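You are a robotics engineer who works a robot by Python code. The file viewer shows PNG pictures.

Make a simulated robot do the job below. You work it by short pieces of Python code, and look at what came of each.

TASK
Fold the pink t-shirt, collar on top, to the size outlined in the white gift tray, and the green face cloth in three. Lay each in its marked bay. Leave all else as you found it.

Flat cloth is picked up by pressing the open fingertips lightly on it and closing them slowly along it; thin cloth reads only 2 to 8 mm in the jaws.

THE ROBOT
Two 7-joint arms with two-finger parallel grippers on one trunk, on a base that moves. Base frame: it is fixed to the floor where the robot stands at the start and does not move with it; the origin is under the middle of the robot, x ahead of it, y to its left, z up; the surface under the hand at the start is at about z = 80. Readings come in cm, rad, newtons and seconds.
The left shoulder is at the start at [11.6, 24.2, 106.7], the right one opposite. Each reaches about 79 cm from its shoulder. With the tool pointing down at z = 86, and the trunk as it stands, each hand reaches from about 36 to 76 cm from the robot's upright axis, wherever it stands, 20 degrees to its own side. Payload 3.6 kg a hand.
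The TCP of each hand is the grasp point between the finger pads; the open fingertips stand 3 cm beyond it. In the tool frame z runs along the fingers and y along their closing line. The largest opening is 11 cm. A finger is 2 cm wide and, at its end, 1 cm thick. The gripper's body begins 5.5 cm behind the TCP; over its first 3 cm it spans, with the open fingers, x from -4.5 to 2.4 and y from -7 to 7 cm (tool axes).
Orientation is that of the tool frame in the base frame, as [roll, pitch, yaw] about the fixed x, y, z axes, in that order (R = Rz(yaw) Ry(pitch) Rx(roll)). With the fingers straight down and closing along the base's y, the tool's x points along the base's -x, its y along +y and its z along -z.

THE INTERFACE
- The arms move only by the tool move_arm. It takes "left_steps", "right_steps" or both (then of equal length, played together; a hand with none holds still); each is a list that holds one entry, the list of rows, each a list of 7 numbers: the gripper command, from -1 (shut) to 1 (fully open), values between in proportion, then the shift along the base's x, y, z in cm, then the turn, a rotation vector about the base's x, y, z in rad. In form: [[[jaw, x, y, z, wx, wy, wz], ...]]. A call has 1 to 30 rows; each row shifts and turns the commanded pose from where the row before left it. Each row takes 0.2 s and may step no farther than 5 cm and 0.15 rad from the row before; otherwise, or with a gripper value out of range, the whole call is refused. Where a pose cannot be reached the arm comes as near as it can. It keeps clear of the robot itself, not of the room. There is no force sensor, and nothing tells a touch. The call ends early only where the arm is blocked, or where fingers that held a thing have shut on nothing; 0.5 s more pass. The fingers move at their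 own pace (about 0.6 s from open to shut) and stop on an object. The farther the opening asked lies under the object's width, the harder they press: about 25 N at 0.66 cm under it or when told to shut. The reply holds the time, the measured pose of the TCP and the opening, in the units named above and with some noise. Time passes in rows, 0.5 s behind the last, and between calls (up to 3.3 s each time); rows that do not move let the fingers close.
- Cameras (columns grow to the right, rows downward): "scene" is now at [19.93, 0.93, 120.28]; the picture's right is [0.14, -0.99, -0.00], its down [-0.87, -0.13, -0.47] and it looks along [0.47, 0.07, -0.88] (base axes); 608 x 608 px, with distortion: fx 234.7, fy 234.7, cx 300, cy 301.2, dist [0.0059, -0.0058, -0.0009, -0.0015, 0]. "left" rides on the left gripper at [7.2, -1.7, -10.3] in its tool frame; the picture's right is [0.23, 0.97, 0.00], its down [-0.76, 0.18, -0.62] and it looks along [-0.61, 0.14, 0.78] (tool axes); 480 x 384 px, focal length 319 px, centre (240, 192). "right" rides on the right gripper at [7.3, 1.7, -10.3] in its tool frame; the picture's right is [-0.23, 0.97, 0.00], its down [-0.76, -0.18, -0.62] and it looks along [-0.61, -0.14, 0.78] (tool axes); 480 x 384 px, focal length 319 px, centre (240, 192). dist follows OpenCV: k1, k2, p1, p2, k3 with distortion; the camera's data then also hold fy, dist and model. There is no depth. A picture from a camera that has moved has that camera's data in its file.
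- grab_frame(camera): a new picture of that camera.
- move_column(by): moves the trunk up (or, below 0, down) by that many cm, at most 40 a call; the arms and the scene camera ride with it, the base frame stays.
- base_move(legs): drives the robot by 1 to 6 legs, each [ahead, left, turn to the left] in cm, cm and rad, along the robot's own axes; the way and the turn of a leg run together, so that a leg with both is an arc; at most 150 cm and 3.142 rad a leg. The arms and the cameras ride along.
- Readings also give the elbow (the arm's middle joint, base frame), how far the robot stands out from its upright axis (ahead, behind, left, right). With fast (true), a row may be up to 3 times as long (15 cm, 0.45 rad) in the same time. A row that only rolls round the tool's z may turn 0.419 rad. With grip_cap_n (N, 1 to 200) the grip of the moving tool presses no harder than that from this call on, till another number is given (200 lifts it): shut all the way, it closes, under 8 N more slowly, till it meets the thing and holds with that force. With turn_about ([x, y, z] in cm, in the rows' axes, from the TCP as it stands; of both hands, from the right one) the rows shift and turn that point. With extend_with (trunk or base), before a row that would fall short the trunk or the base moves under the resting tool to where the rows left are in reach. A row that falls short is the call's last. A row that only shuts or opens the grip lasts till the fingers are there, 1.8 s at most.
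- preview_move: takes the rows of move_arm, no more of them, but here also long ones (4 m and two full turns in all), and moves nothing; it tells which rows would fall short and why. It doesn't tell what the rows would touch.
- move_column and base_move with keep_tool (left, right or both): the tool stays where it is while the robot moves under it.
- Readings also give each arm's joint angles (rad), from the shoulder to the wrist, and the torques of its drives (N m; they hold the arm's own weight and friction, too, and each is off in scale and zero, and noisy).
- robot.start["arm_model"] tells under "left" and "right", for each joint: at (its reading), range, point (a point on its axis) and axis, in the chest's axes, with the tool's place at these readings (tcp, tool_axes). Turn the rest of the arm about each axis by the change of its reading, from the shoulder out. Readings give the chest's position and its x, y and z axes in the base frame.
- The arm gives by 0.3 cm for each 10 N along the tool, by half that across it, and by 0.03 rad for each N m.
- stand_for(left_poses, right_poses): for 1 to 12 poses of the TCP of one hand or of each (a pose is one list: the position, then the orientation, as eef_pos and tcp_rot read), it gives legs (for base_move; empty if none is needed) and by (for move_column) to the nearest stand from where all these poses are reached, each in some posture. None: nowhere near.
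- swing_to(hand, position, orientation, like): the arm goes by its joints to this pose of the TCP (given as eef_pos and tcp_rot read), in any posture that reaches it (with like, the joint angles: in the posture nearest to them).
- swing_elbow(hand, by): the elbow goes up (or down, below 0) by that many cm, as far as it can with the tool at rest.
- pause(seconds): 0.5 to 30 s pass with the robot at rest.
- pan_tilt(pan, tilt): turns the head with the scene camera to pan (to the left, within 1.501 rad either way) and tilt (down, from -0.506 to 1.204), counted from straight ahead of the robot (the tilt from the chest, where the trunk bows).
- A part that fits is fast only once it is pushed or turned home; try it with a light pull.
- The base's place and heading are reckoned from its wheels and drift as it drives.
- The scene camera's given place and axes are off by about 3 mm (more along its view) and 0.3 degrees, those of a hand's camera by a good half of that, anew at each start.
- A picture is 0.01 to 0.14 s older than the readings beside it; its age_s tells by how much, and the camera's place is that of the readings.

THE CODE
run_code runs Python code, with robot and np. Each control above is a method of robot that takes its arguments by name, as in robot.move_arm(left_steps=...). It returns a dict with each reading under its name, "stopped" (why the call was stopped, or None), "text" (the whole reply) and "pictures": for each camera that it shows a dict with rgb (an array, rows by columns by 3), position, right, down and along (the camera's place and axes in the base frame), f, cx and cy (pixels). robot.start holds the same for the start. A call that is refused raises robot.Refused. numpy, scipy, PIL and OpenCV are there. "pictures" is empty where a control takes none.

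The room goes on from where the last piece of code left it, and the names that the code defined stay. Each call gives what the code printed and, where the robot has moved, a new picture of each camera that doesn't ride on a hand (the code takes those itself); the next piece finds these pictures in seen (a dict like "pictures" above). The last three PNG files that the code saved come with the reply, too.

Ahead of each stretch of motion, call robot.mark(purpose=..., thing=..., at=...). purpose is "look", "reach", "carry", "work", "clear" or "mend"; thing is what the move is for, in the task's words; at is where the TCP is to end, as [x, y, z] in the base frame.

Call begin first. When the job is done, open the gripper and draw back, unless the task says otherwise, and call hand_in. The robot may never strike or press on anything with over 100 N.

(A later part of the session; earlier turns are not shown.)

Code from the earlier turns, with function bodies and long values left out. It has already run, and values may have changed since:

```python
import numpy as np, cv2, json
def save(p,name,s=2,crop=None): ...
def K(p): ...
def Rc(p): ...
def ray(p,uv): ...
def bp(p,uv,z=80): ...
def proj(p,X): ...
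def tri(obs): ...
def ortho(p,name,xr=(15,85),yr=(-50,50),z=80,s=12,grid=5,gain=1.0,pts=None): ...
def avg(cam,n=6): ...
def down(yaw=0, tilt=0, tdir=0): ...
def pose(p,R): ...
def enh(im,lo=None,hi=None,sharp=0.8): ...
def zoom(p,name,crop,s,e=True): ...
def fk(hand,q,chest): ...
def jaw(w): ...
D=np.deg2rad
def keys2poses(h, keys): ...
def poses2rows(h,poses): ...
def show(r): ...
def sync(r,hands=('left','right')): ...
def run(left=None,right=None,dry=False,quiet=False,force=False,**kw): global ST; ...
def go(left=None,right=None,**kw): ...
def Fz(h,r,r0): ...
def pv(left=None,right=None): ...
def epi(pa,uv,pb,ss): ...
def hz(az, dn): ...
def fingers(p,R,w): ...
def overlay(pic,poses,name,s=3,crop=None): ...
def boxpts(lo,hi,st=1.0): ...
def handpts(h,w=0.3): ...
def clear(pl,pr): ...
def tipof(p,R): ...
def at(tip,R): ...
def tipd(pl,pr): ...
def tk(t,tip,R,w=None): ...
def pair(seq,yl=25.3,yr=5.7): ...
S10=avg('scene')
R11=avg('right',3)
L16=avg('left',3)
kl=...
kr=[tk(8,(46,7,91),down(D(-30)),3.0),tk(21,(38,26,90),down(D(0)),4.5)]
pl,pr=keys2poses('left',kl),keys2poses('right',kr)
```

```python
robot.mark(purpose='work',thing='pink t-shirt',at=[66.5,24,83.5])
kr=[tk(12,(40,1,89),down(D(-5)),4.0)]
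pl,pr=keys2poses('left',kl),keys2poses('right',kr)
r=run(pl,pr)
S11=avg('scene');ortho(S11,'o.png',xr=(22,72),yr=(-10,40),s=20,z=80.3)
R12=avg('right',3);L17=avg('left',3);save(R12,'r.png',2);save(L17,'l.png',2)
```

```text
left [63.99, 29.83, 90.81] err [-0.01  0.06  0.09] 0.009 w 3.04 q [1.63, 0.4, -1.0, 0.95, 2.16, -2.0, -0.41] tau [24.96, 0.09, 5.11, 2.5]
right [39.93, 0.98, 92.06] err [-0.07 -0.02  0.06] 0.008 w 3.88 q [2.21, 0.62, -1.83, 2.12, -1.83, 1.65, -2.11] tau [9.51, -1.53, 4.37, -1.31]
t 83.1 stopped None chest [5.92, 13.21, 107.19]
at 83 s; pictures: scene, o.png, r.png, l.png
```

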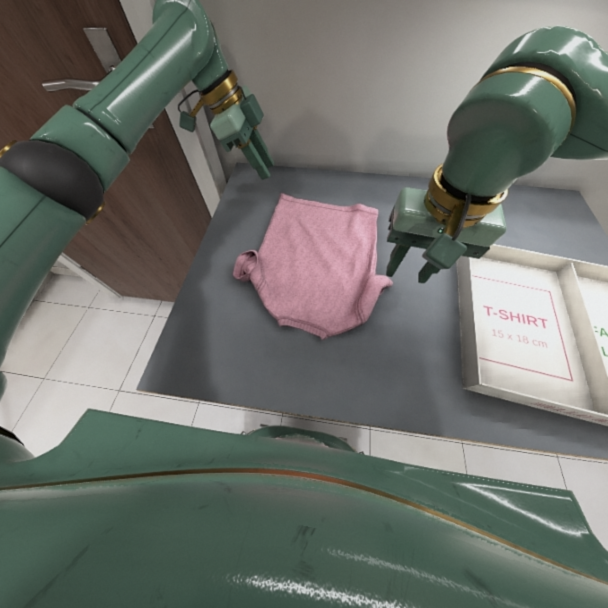

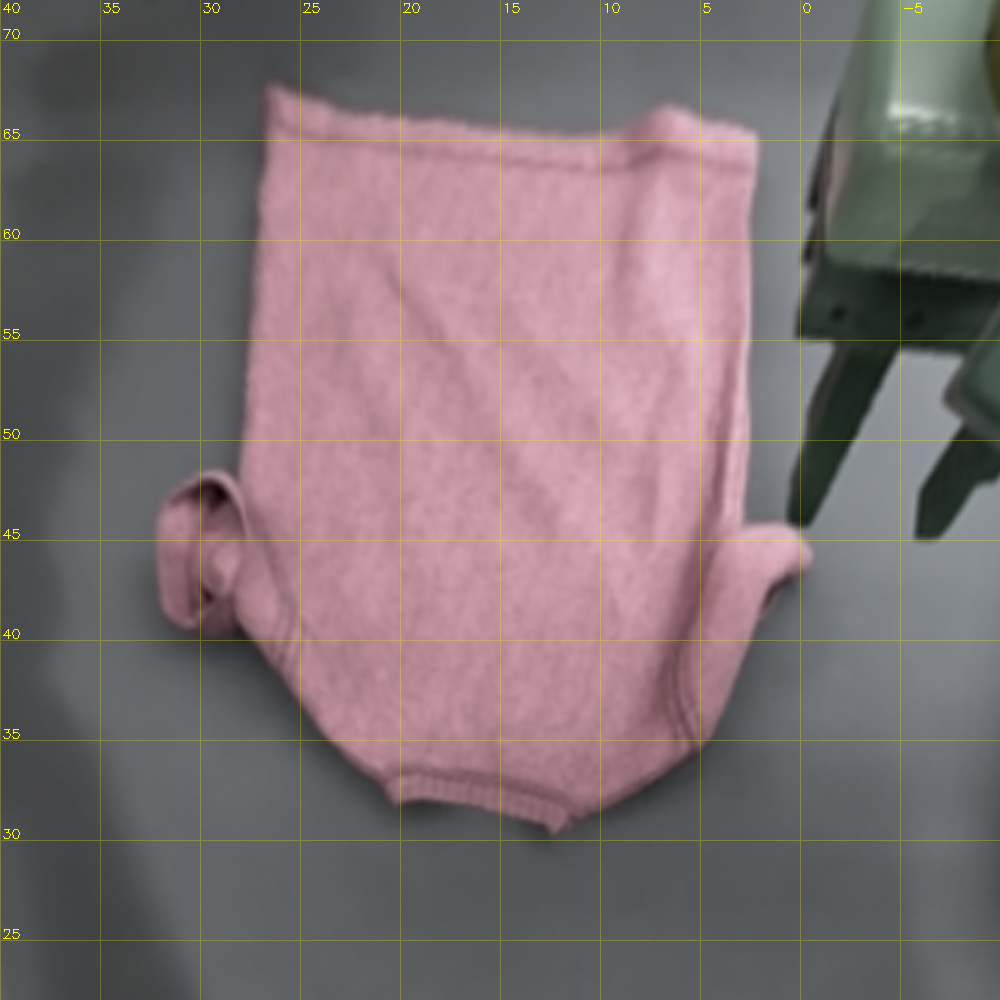

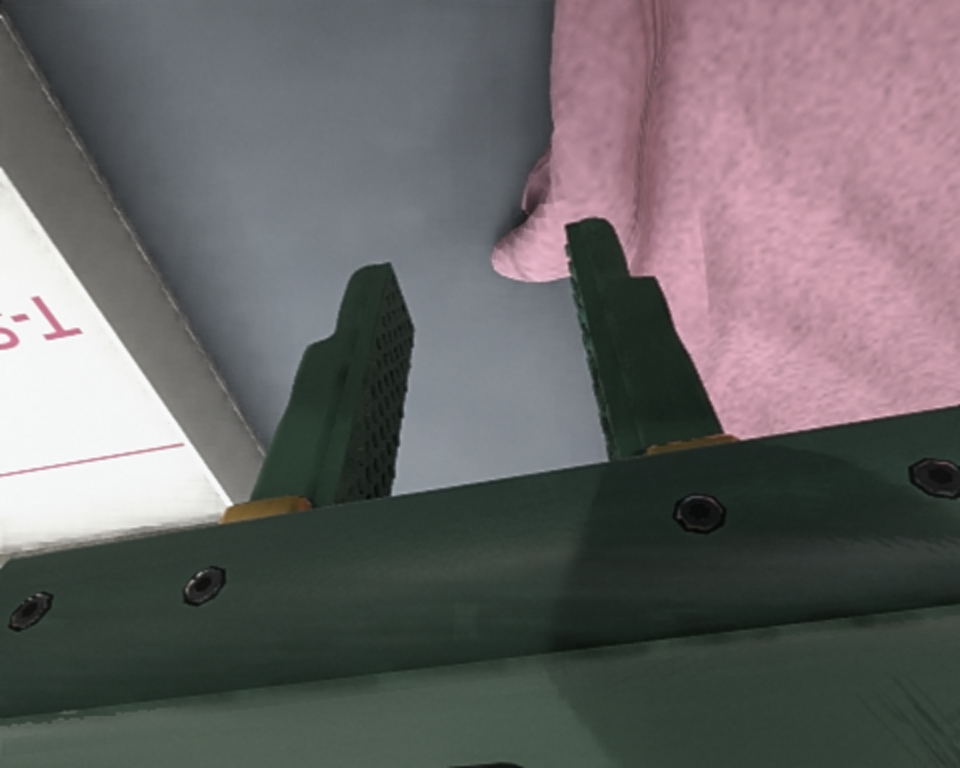

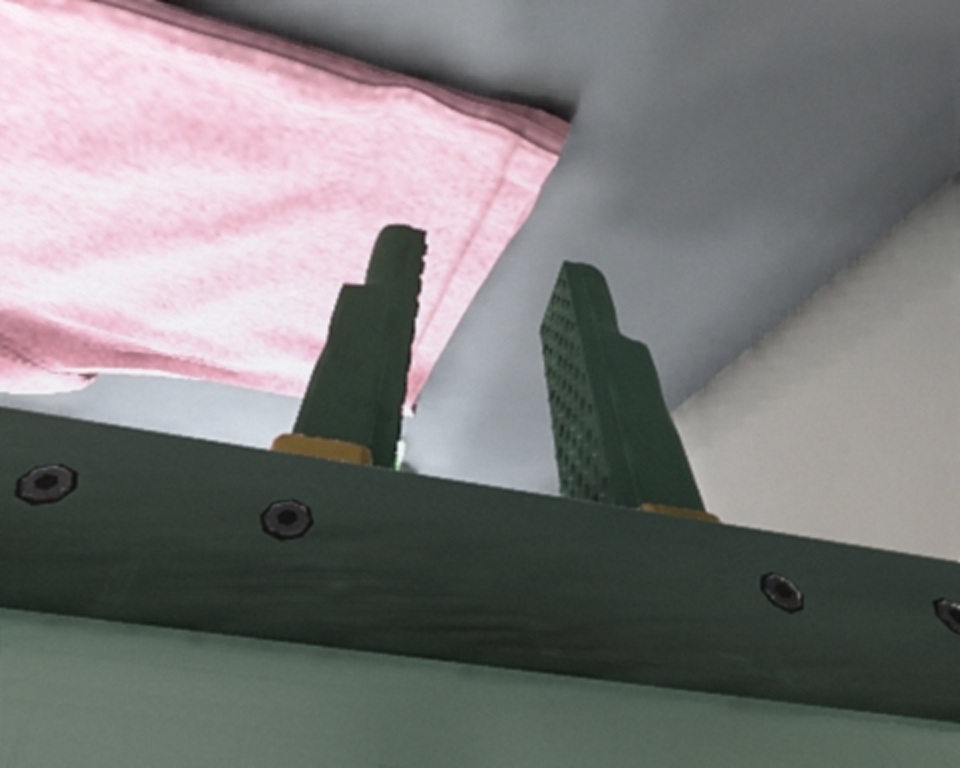

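```python
print('nose',tri([(R12,(246,129)),(S11,(392.5,282.5))]))
print('cuff bit',tri([(R12,(262,104)),(S11,(383,291))]))
zoom(R12,'r.png',(220,0,360,160),7)
ortho(R12,'o.png',xr=(33,50),yr=(-6,11),s=50,z=81.5,grid=1)
ortho(S11,'o2.png',xr=(33,50),yr=(-6,11),s=50,z=81.5,grid=1)
```

```text
nose (array([42.46151631,  0.41894088, 82.96824227]), [0.14, 0.14])
cuff bit (array([41.80086883,  1.68262265, 80.95345083]), [0.34, 0.34])
at 83 s; pictures: r.png, o.png, o2.png
```

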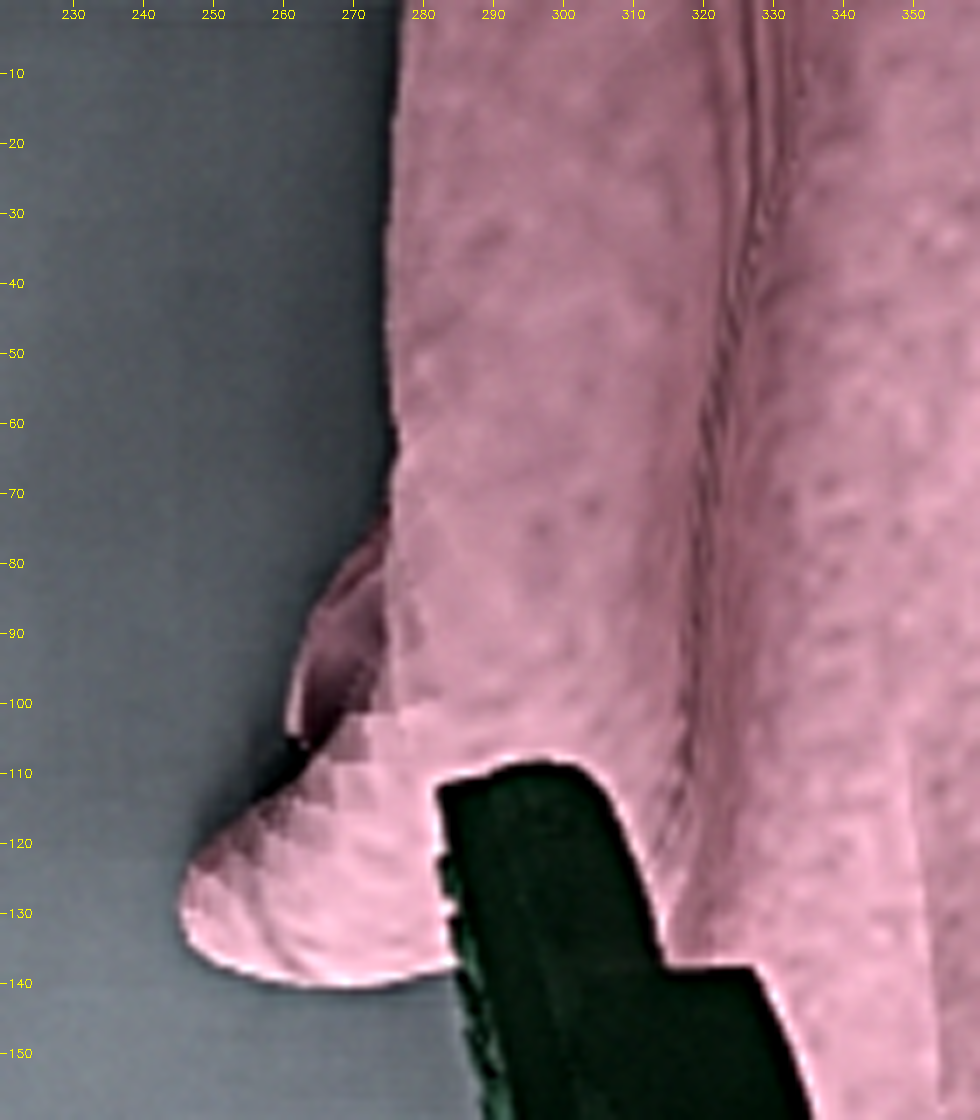

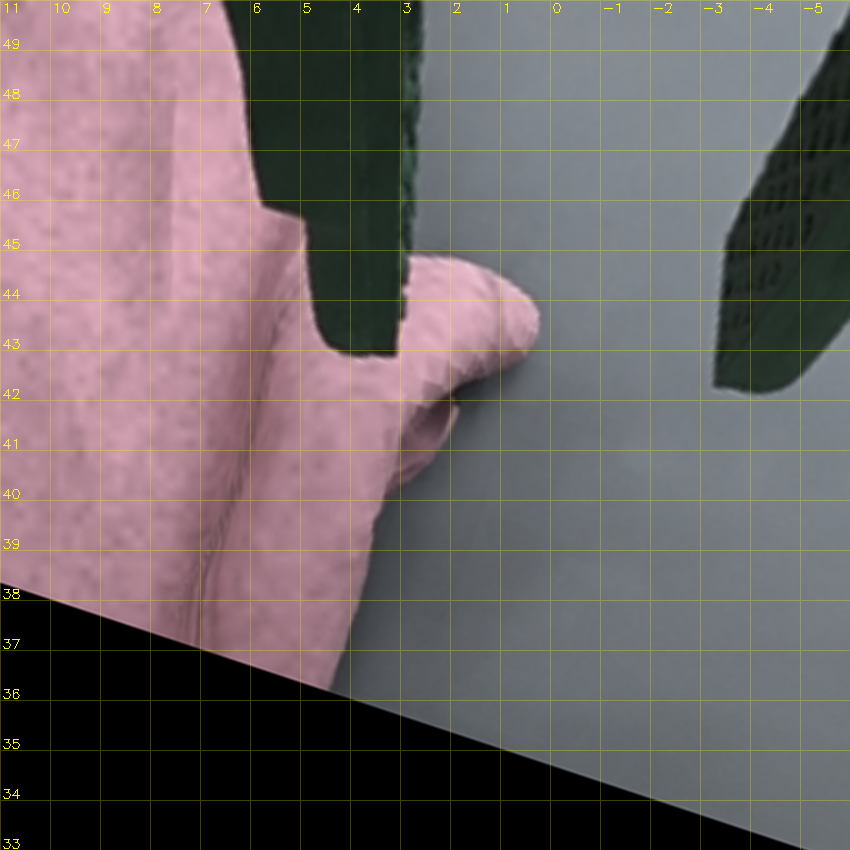

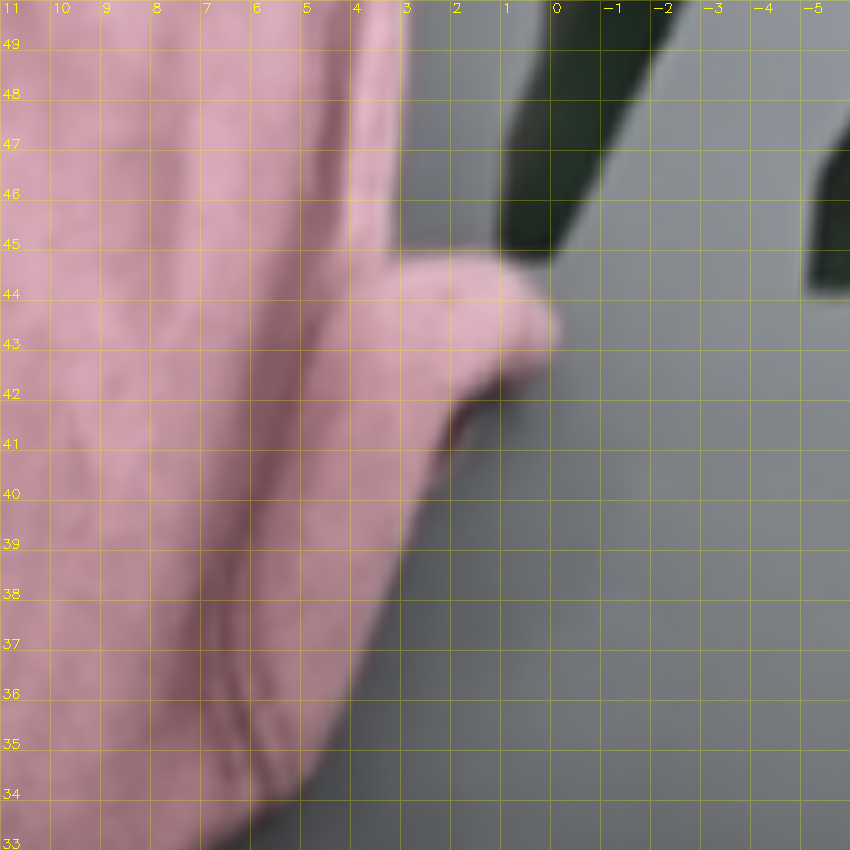

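```python
robot.mark(purpose='reach',thing='pink t-shirt',at=[43.1,0.9,84.1])
Rr=down(D(-95))
r=go(right=[tk(12,(43.1,0.9,85.5),Rr,3.8),tk(16,(43.1,0.9,81.1),Rr,3.8)])
R13=avg('right',3);save(R13,'r0.png',2)
r=go(right=[(5,None,None,0.0)])
robot.mark(purpose='work',thing='pink t-shirt',at=[43.5,0.5,90])
if r['right_grip_width']>0.1:
    r=go(right=[tk(7,(43.5,0.7,87),Rr)])
S12=avg('scene',3);zoom(S12,'s.png',(280,200,440,350),6,e=False)
R14=avg('right',3);save(R14,'r.png',2)
```

```text
Traceback (most recent call last):
  File "code43", line 4, in <module>
    r=go(right=[tk(12,(43.1,0.9,85.5),Rr,3.8),tk(16,(43.1,0.9,81.1),Rr,3.8)])
  File "code7", line 61, in go
    return run(keys2poses('left',left) if left else None,keys2poses('right',right) if right else None,**kw)
  File "code7", line 42, in run
    assert m1<=5*lim and m2<=.15*lim,(h,m1,m2)
           ^^^^^^^^^^^^^^^^^^^^^^^^^
AssertionError: ('right', np.float64(1.4805939226519484), np.float64(0.16271558740691258))
at 83 s; pictures: none, as the robot has not moved
```

```python
def fit(left,right):
    for sc in np.arange(1,3,.05):
        f=lambda k:None if not k else [(int(np.ceil(t*sc-1e-6)),)+tuple(x) for t,*x in k]
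        ps=[keys2poses(h,f(k)) if k else None for h,k in(('left',left),('right',right))]
        ok=True
        for h,v in zip(('left','right'),ps):
            if v:
                a=np.array(poses2rows(h,v));ok&=np.linalg.norm(a[:,1:4],axis=1).max()<=4.9 and np.linalg.norm(a[:,4:],axis=1).max()<=.149
        if ok: return ps
def go(left=None,right=None,**kw):
    return run(*fit(left,right),**kw)
r=go(right=[tk(12,(43.1,0.9,85.0),down(D(-85)),3.8),tk(16,(43.1,0.9,81.1),Rr,3.8)])
R13=avg('right',3);save(R13,'r0.png',2)
r=go(right=[(5,None,None,0.0)])
robot.mark(purpose='work',thing='pink t-shirt',at=[43.5,0.5,90])
if r['right_grip_width']>0.1:
    r=go(right=[tk(7,(43.5,0.7,87),Rr)])
S12=avg('scene',3);zoom(S12,'s.png',(280,200,440,350),6,e=False)
R14=avg('right',3);save(R14,'r.png',2)
```

```text
left [63.96, 29.8, 90.83] err [-0.04  0.03  0.11] 0.009 w 3.04 q [1.63, 0.4, -1.0, 0.95, 2.17, -2.0, -0.41] tau [25.25, 0.57, 4.94, 2.71]
right [43.01, 0.94, 84.16] err [-0.09  0.04  0.06] 0.002 w 3.88 q [1.94, 0.61, -1.79, 2.0, -2.08, 1.66, -0.59] tau [9.77, 0.4, 4.61, 0.06]
t 86.7 stopped None chest [5.93, 13.19, 107.19]
left [63.96, 29.8, 90.83] err [-0.04  0.03  0.11] 0.009 w 3.04 q [1.63, 0.4, -1.0, 0.95, 2.17, -2.0, -0.41] tau [25.34, 0.63, 4.83, 2.82]
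right [43.02, 0.9, 84.14] err [-0.08  0.    0.04] 0.002 w 0.28 q [1.94, 0.61, -1.79, 2.0, -2.07, 1.66, -0.6] tau [10.13, 0.4, 4.65, -0.19]
t 88.7 stopped None chest [5.93, 13.19, 107.2]
left [63.96, 29.8, 90.82] err [-0.04  0.03  0.1 ] 0.009 w 3.04 q [1.63, 0.4, -1.0, 0.95, 2.17, -2.0, -0.41] tau [25.59, 0.68, 4.88, 2.77]
right [43.44, 0.75, 90.05] err [-0.06  0.05  0.05] 0.003 w 0.28 q [2.05, 0.61, -1.74, 1.99, -1.97, 1.76, -0.67] tau [10.05, -0.04, 4.74, -0.73]
t 90.4 stopped None chest [5.93, 13.19, 107.19]
at 91 s; pictures: scene, r0.png, s.png, r.png
```

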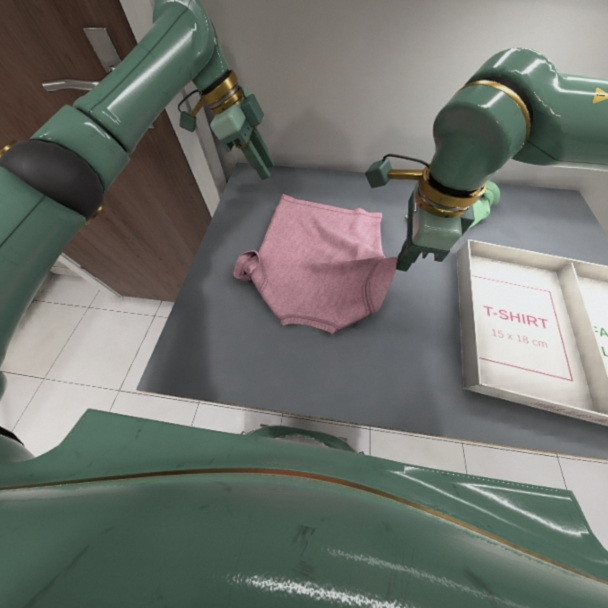

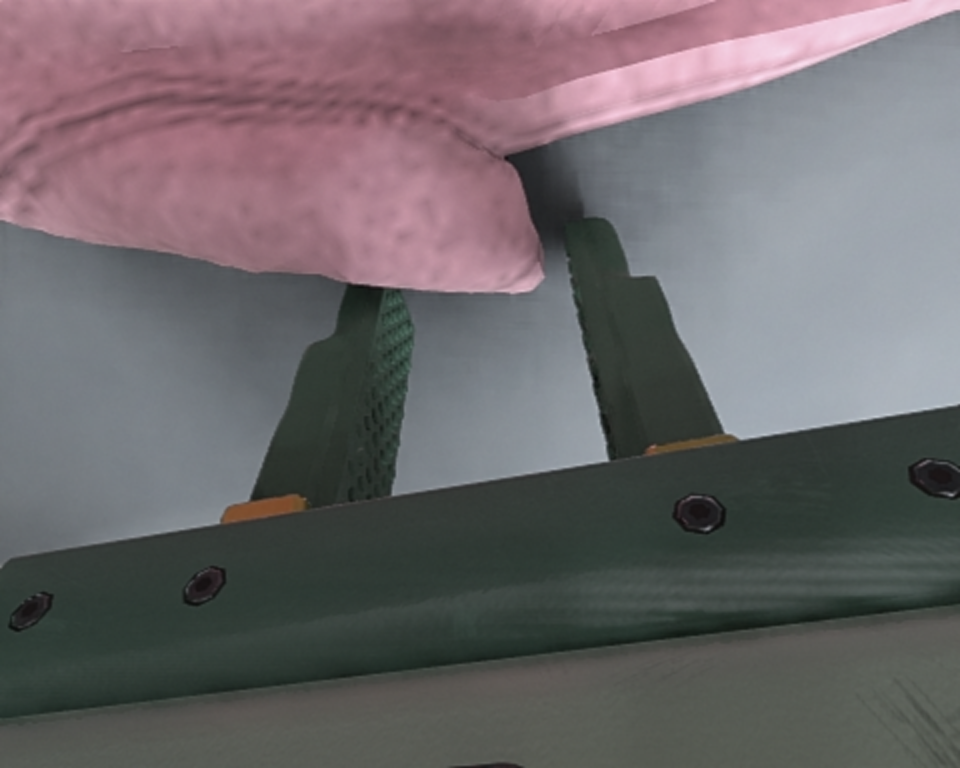

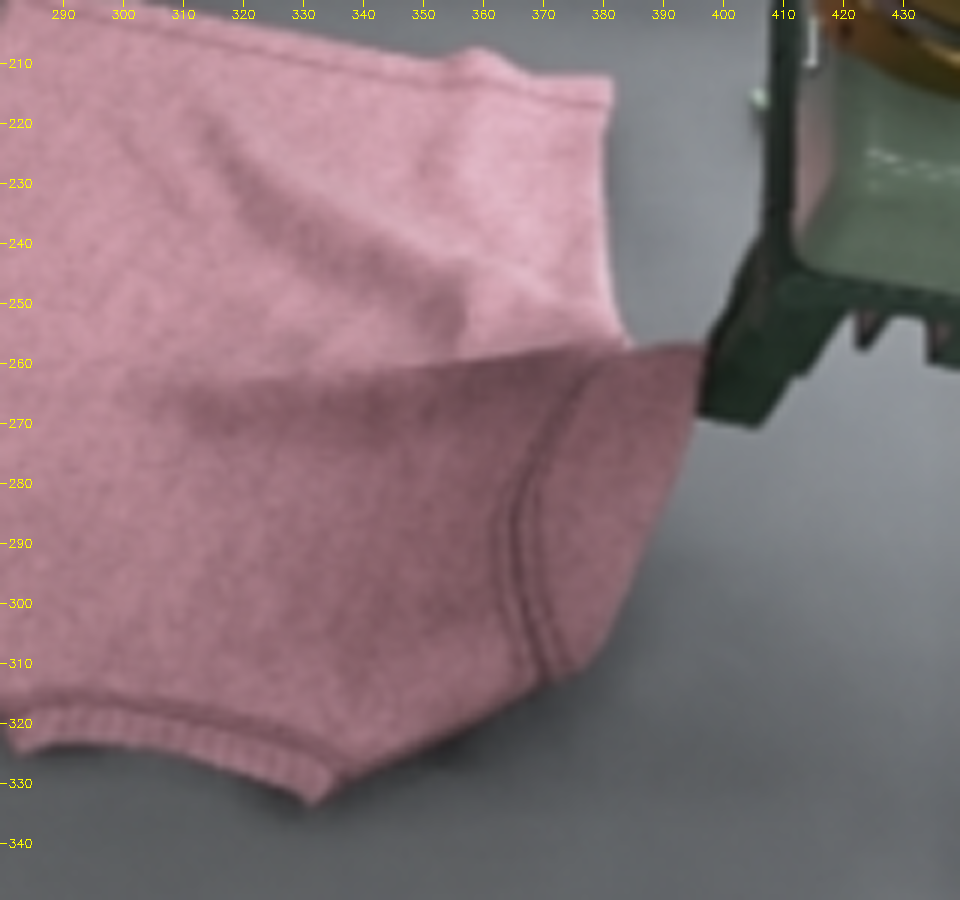

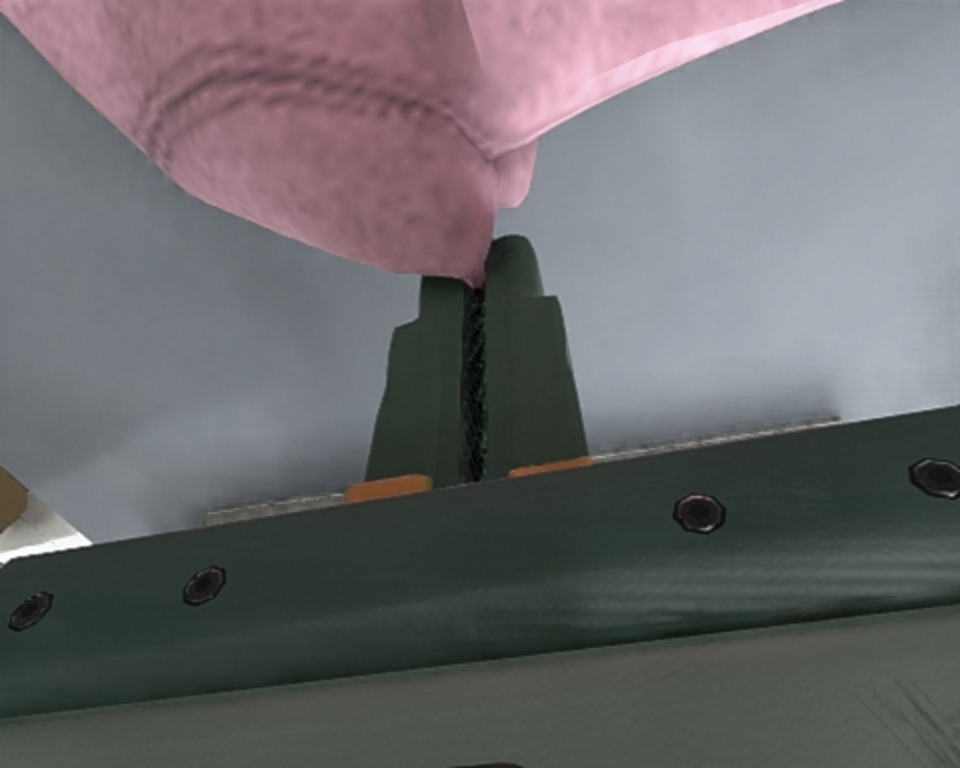

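```python
Rr2=down(D(-95),D(42),D(-105))
r=go(right=[tk(7,(43.2,1.8,88.3),Rr2)])
S13=avg('scene',3);zoom(S13,'s.png',(280,200,440,350),6,e=False)
R15=avg('right',3);save(R15,'r.png',2)
L18=avg('left',3);save(L18,'l.png',2)
```

```text
left [63.96, 29.78, 90.84] err [-0.04  0.01  0.12] 0.009 w 3.04 q [1.63, 0.4, -1.0, 0.95, 2.17, -2.0, -0.41] tau [25.09, 0.61, 5.07, 2.8]
right [43.68, 3.73, 90.59] err [-0.04 -0.01  0.06] 0.005 w 0.28 q [2.24, -0.01, -2.14, 1.52, -1.92, 2.26, -1.01] tau [10.63, 3.56, 3.6, -1.9]
t 92.4 stopped None chest [5.93, 13.17, 107.2]
at 92 s; pictures: scene, s.png, r.png, l.png
```

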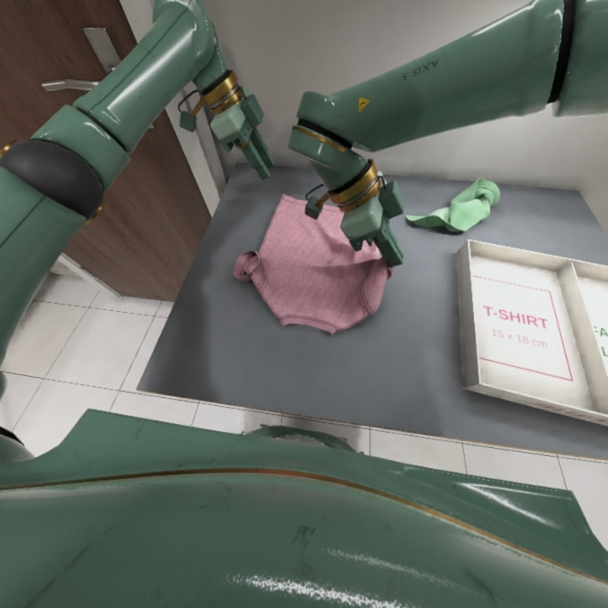

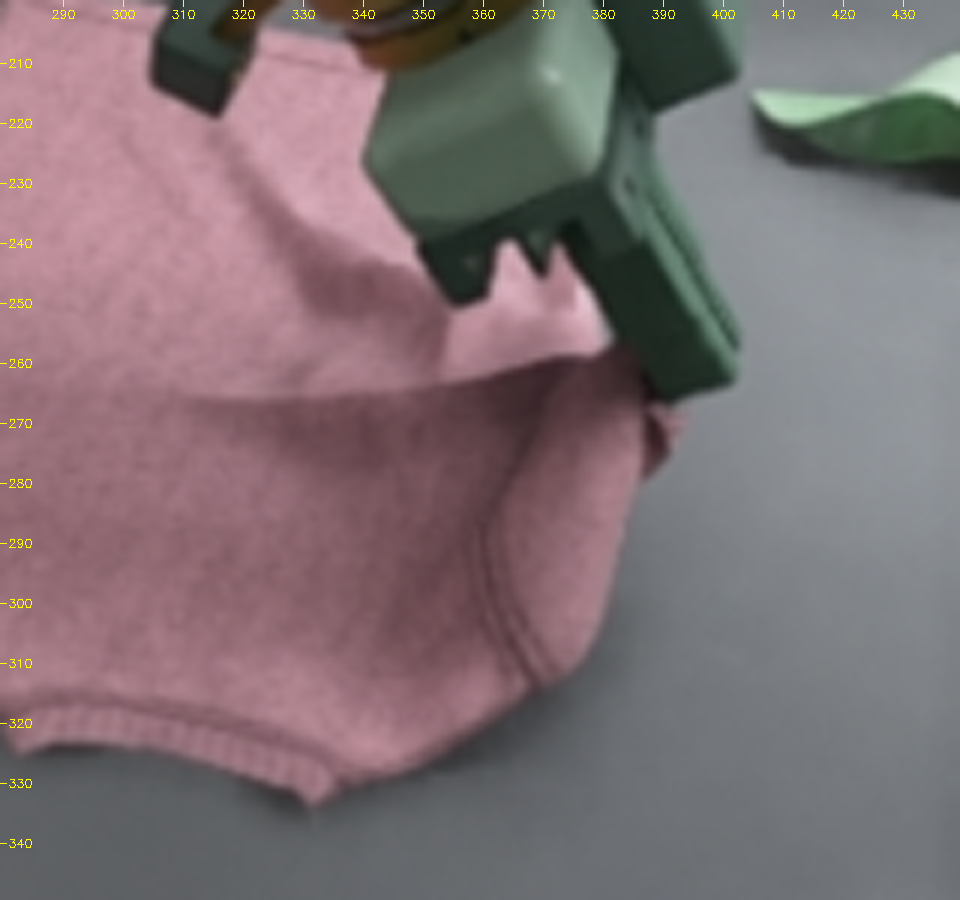

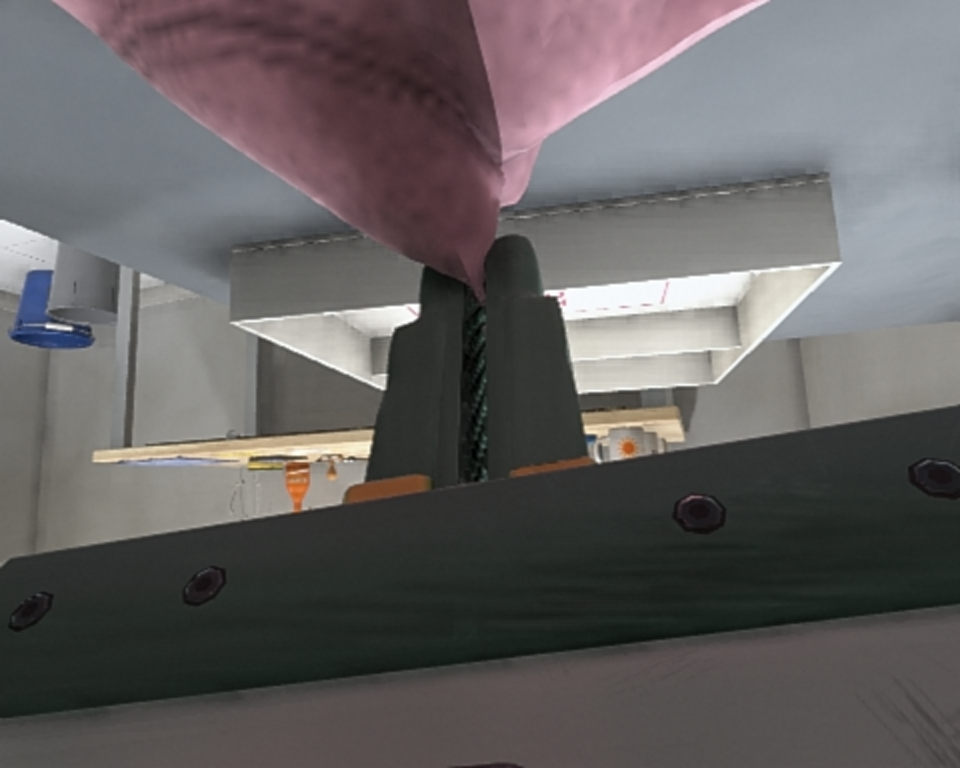

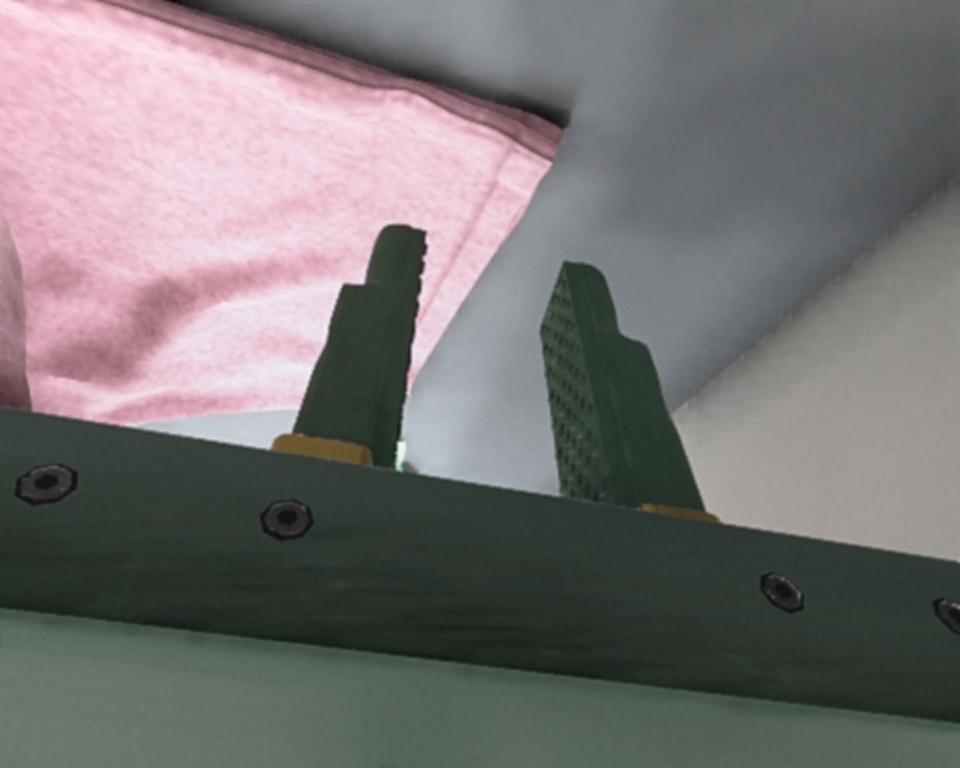

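```python
robot.mark(purpose='clear',thing='pink t-shirt',at=[42,8,95])
r=go(right=[tk(2,(43.0,1.0,87.6),Rr2,0.0),tk(3,(43.0,0.8,87.8),Rr2,5.0),tk(5,(43.0,1.0,89),Rr2,5.0),tk(12,(41,6,93),down(D(-60),D(15),D(-105)),4.5)])
S14=avg('scene',3);ortho(S14,'o.png',xr=(22,72),yr=(-10,40),s=20,z=80.3)
R16=avg('right',3);save(R16,'r.png',2)
```

```text
left [63.96, 29.8, 90.82] err [-0.04  0.03  0.1 ] 0.009 w 3.04 q [1.64, 0.4, -1.0, 0.95, 2.17, -2.0, -0.41] tau [25.7, 0.66, 4.8, 2.85]
right [41.2, 6.76, 96.03] err [-0.    0.01  0.13] 0.003 w 4.44 q [2.27, 0.26, -1.8, 1.8, -1.82, 2.01, -1.32] tau [10.07, 0.96, 4.3, -1.99]
t 95.6 stopped None chest [5.99, 13.17, 107.04]
at 96 s; pictures: scene, o.png, r.png
```

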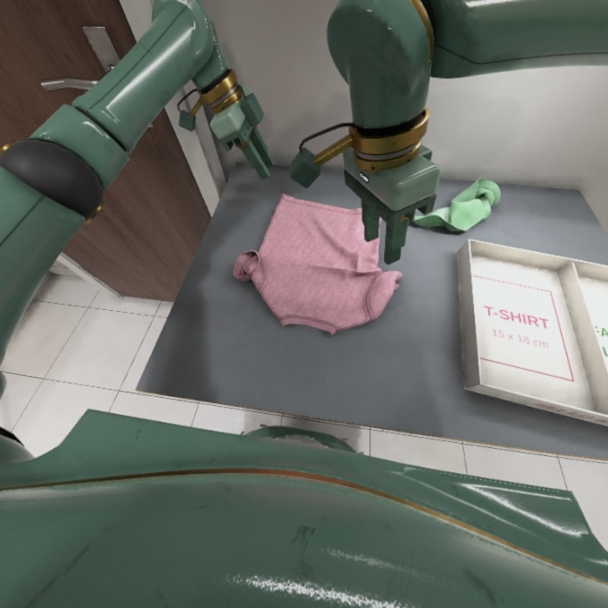

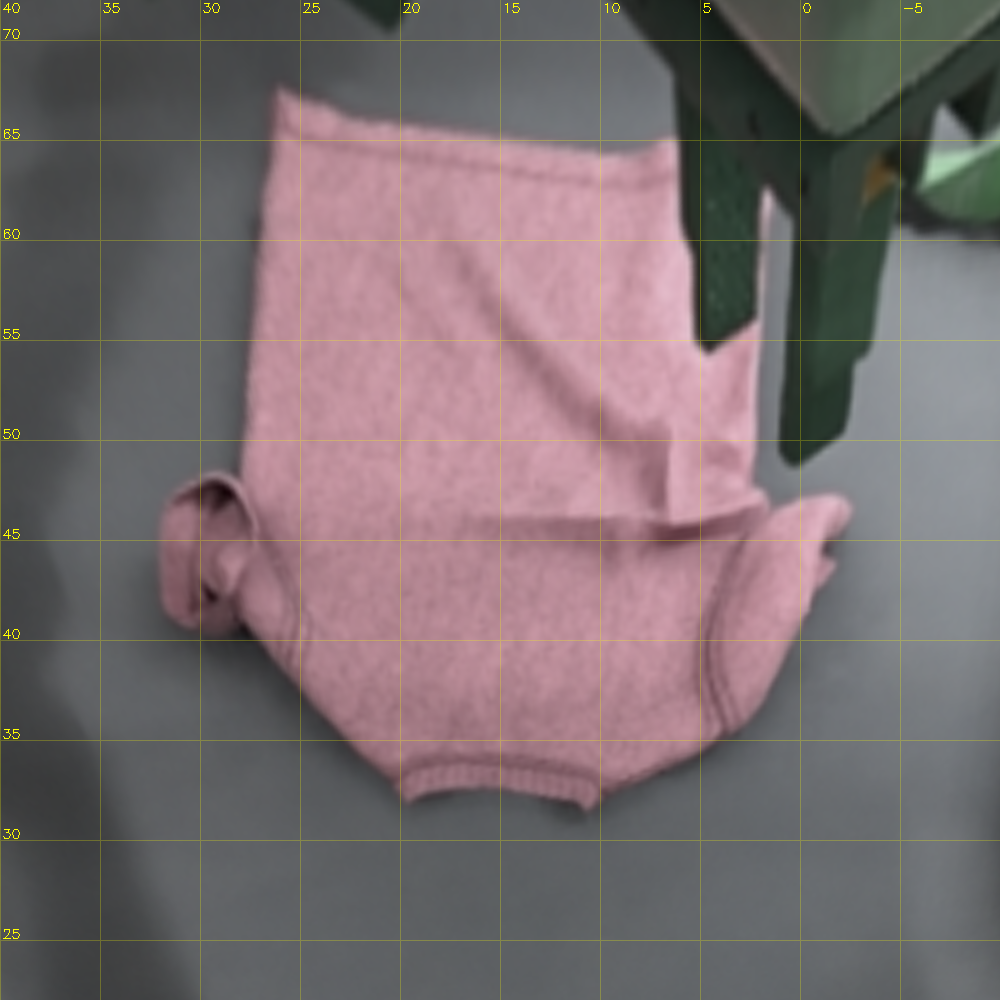

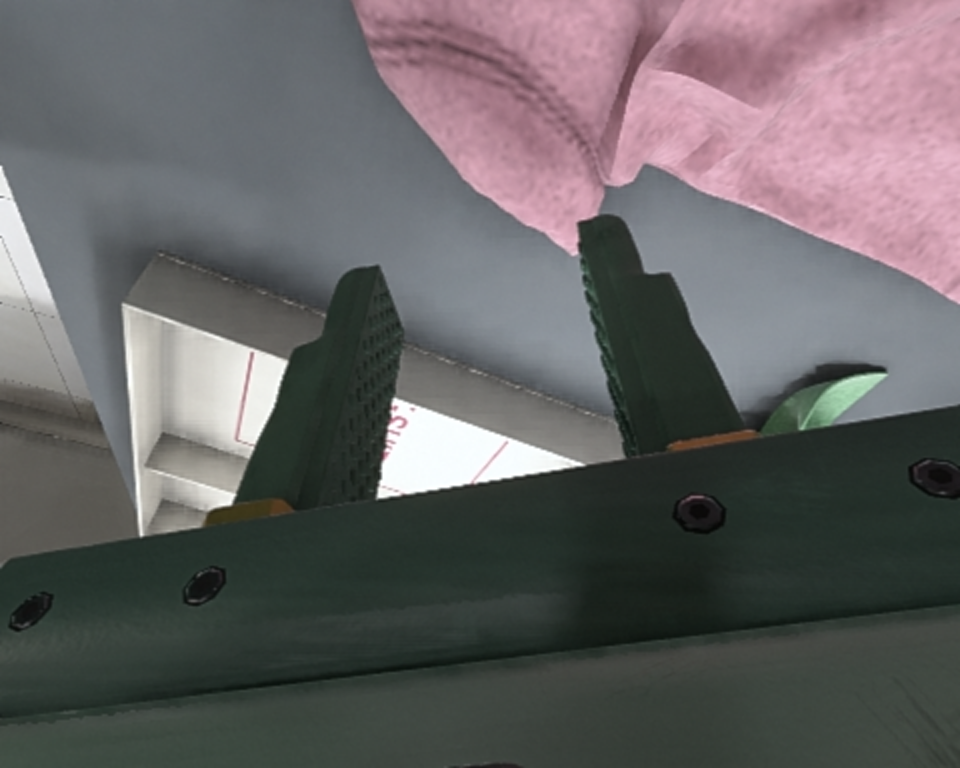

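```python
S14=avg('scene',10)
zoom(S14,'s.png',(345,250,415,335),13)
zoom(R16,'r.png',(160,0,380,150),5)
zoom(S14,'s2.png',(222,240,292,310),13)
```

```text
at 96 s; pictures: s.png, r.png, s2.png
```

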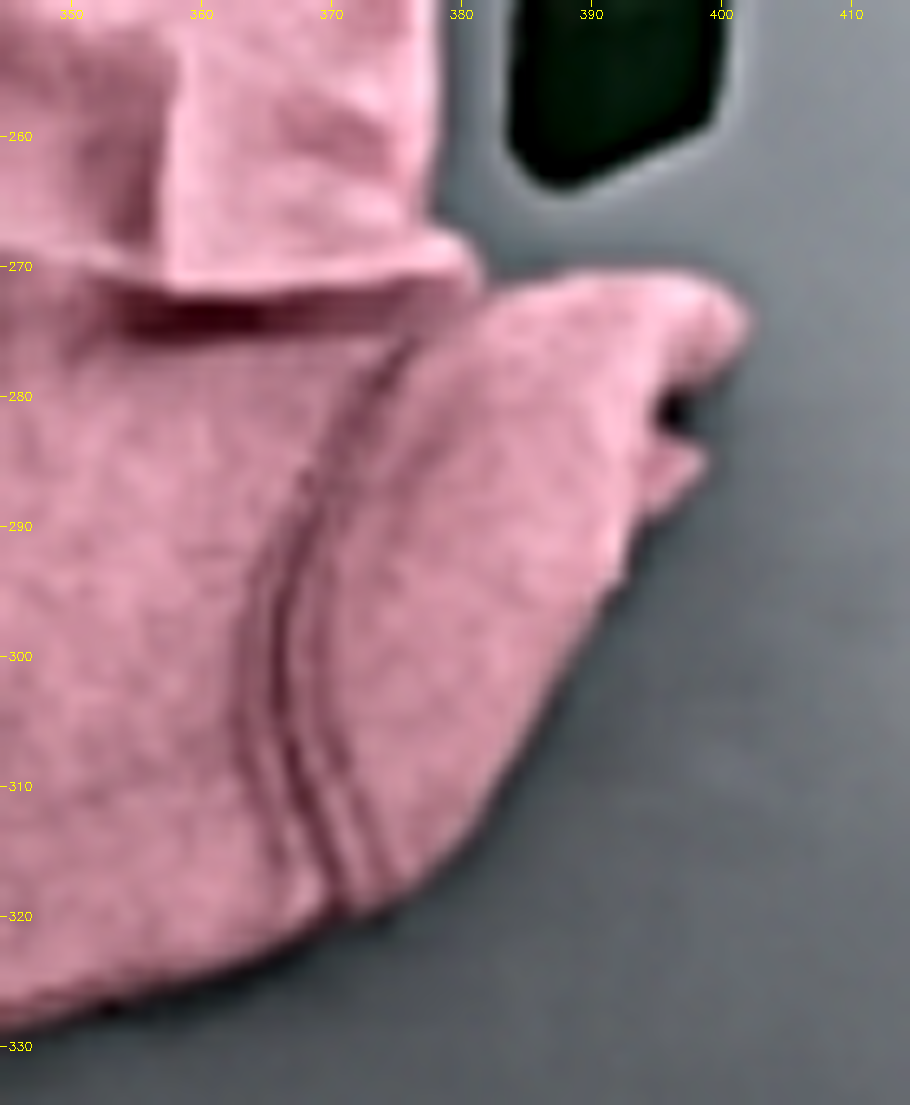

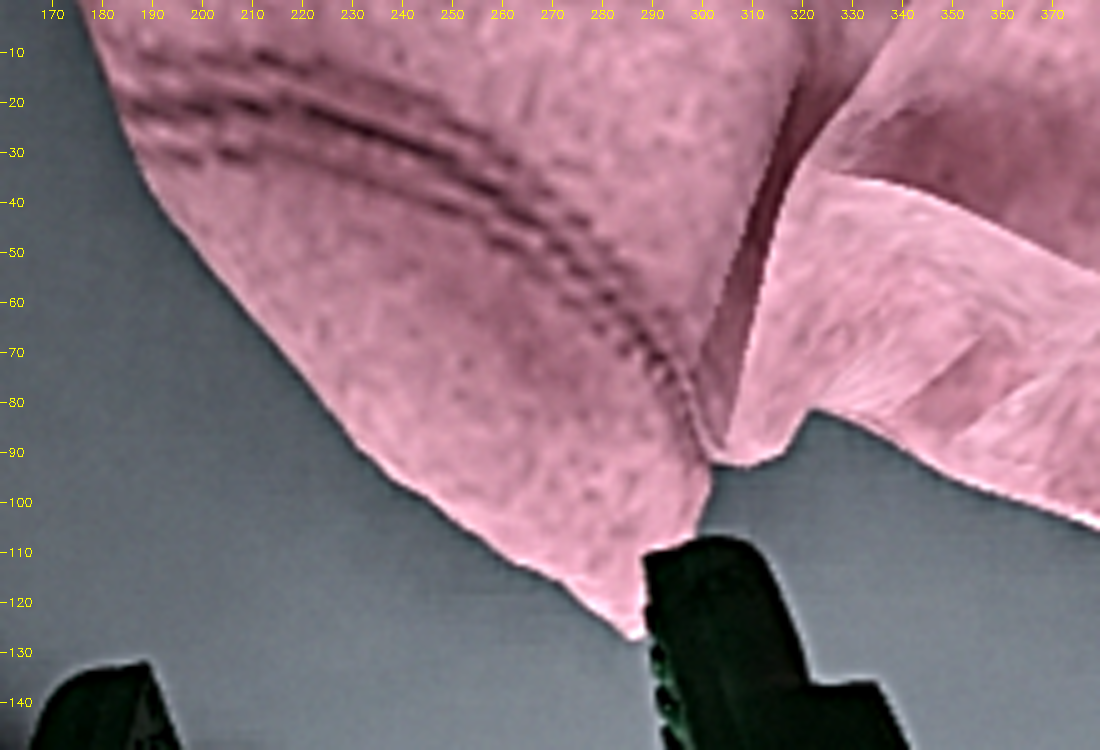

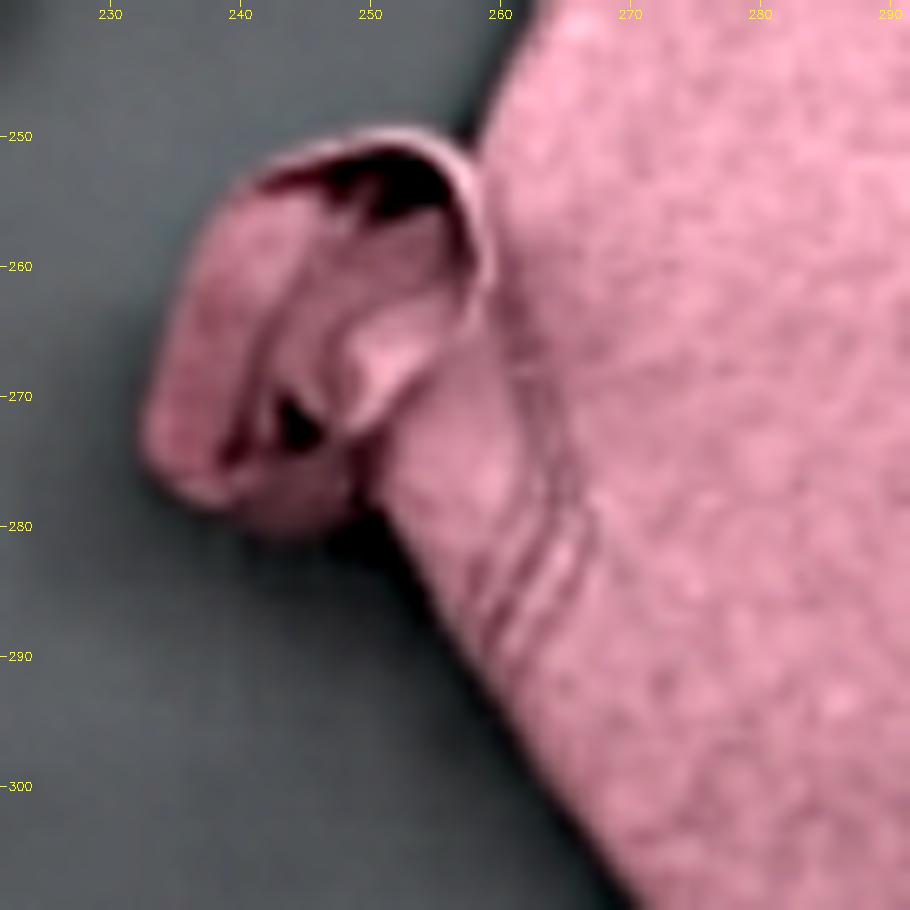

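```python
robot.mark(purpose='reach',thing='pink t-shirt',at=[41,31,93])
kl=[tk(14,(41,31.5,90),down(D(-10)),5.0)]
kr=[tk(14,(42,-3.5,87.5),down(D(0)),4.0)]
r=go(kl,kr)
S15=avg('scene');R17=avg('right');L19=avg('left');save(R17,'r.png',2.5);save(L19,'l.png',2.5)
```

```text
left [40.94, 31.49, 93.02] err [-0.06 -0.01  0.02] 0.004 w 5.04 q [2.02, 0.84, -1.58, 2.14, 2.38, -1.96, 1.78] tau [16.4, -0.37, 6.19, -0.13]
right [41.97, -3.51, 90.61] err [-0.03 -0.01  0.11] 0.002 w 4.12 q [2.21, 0.74, -1.9, 2.1, -1.86, 1.65, -2.35] tau [9.55, -2.52, 4.32, -1.27]
t 98.9 stopped None chest [5.99, 13.17, 107.04]
at 99 s; pictures: scene, r.png, l.png
```

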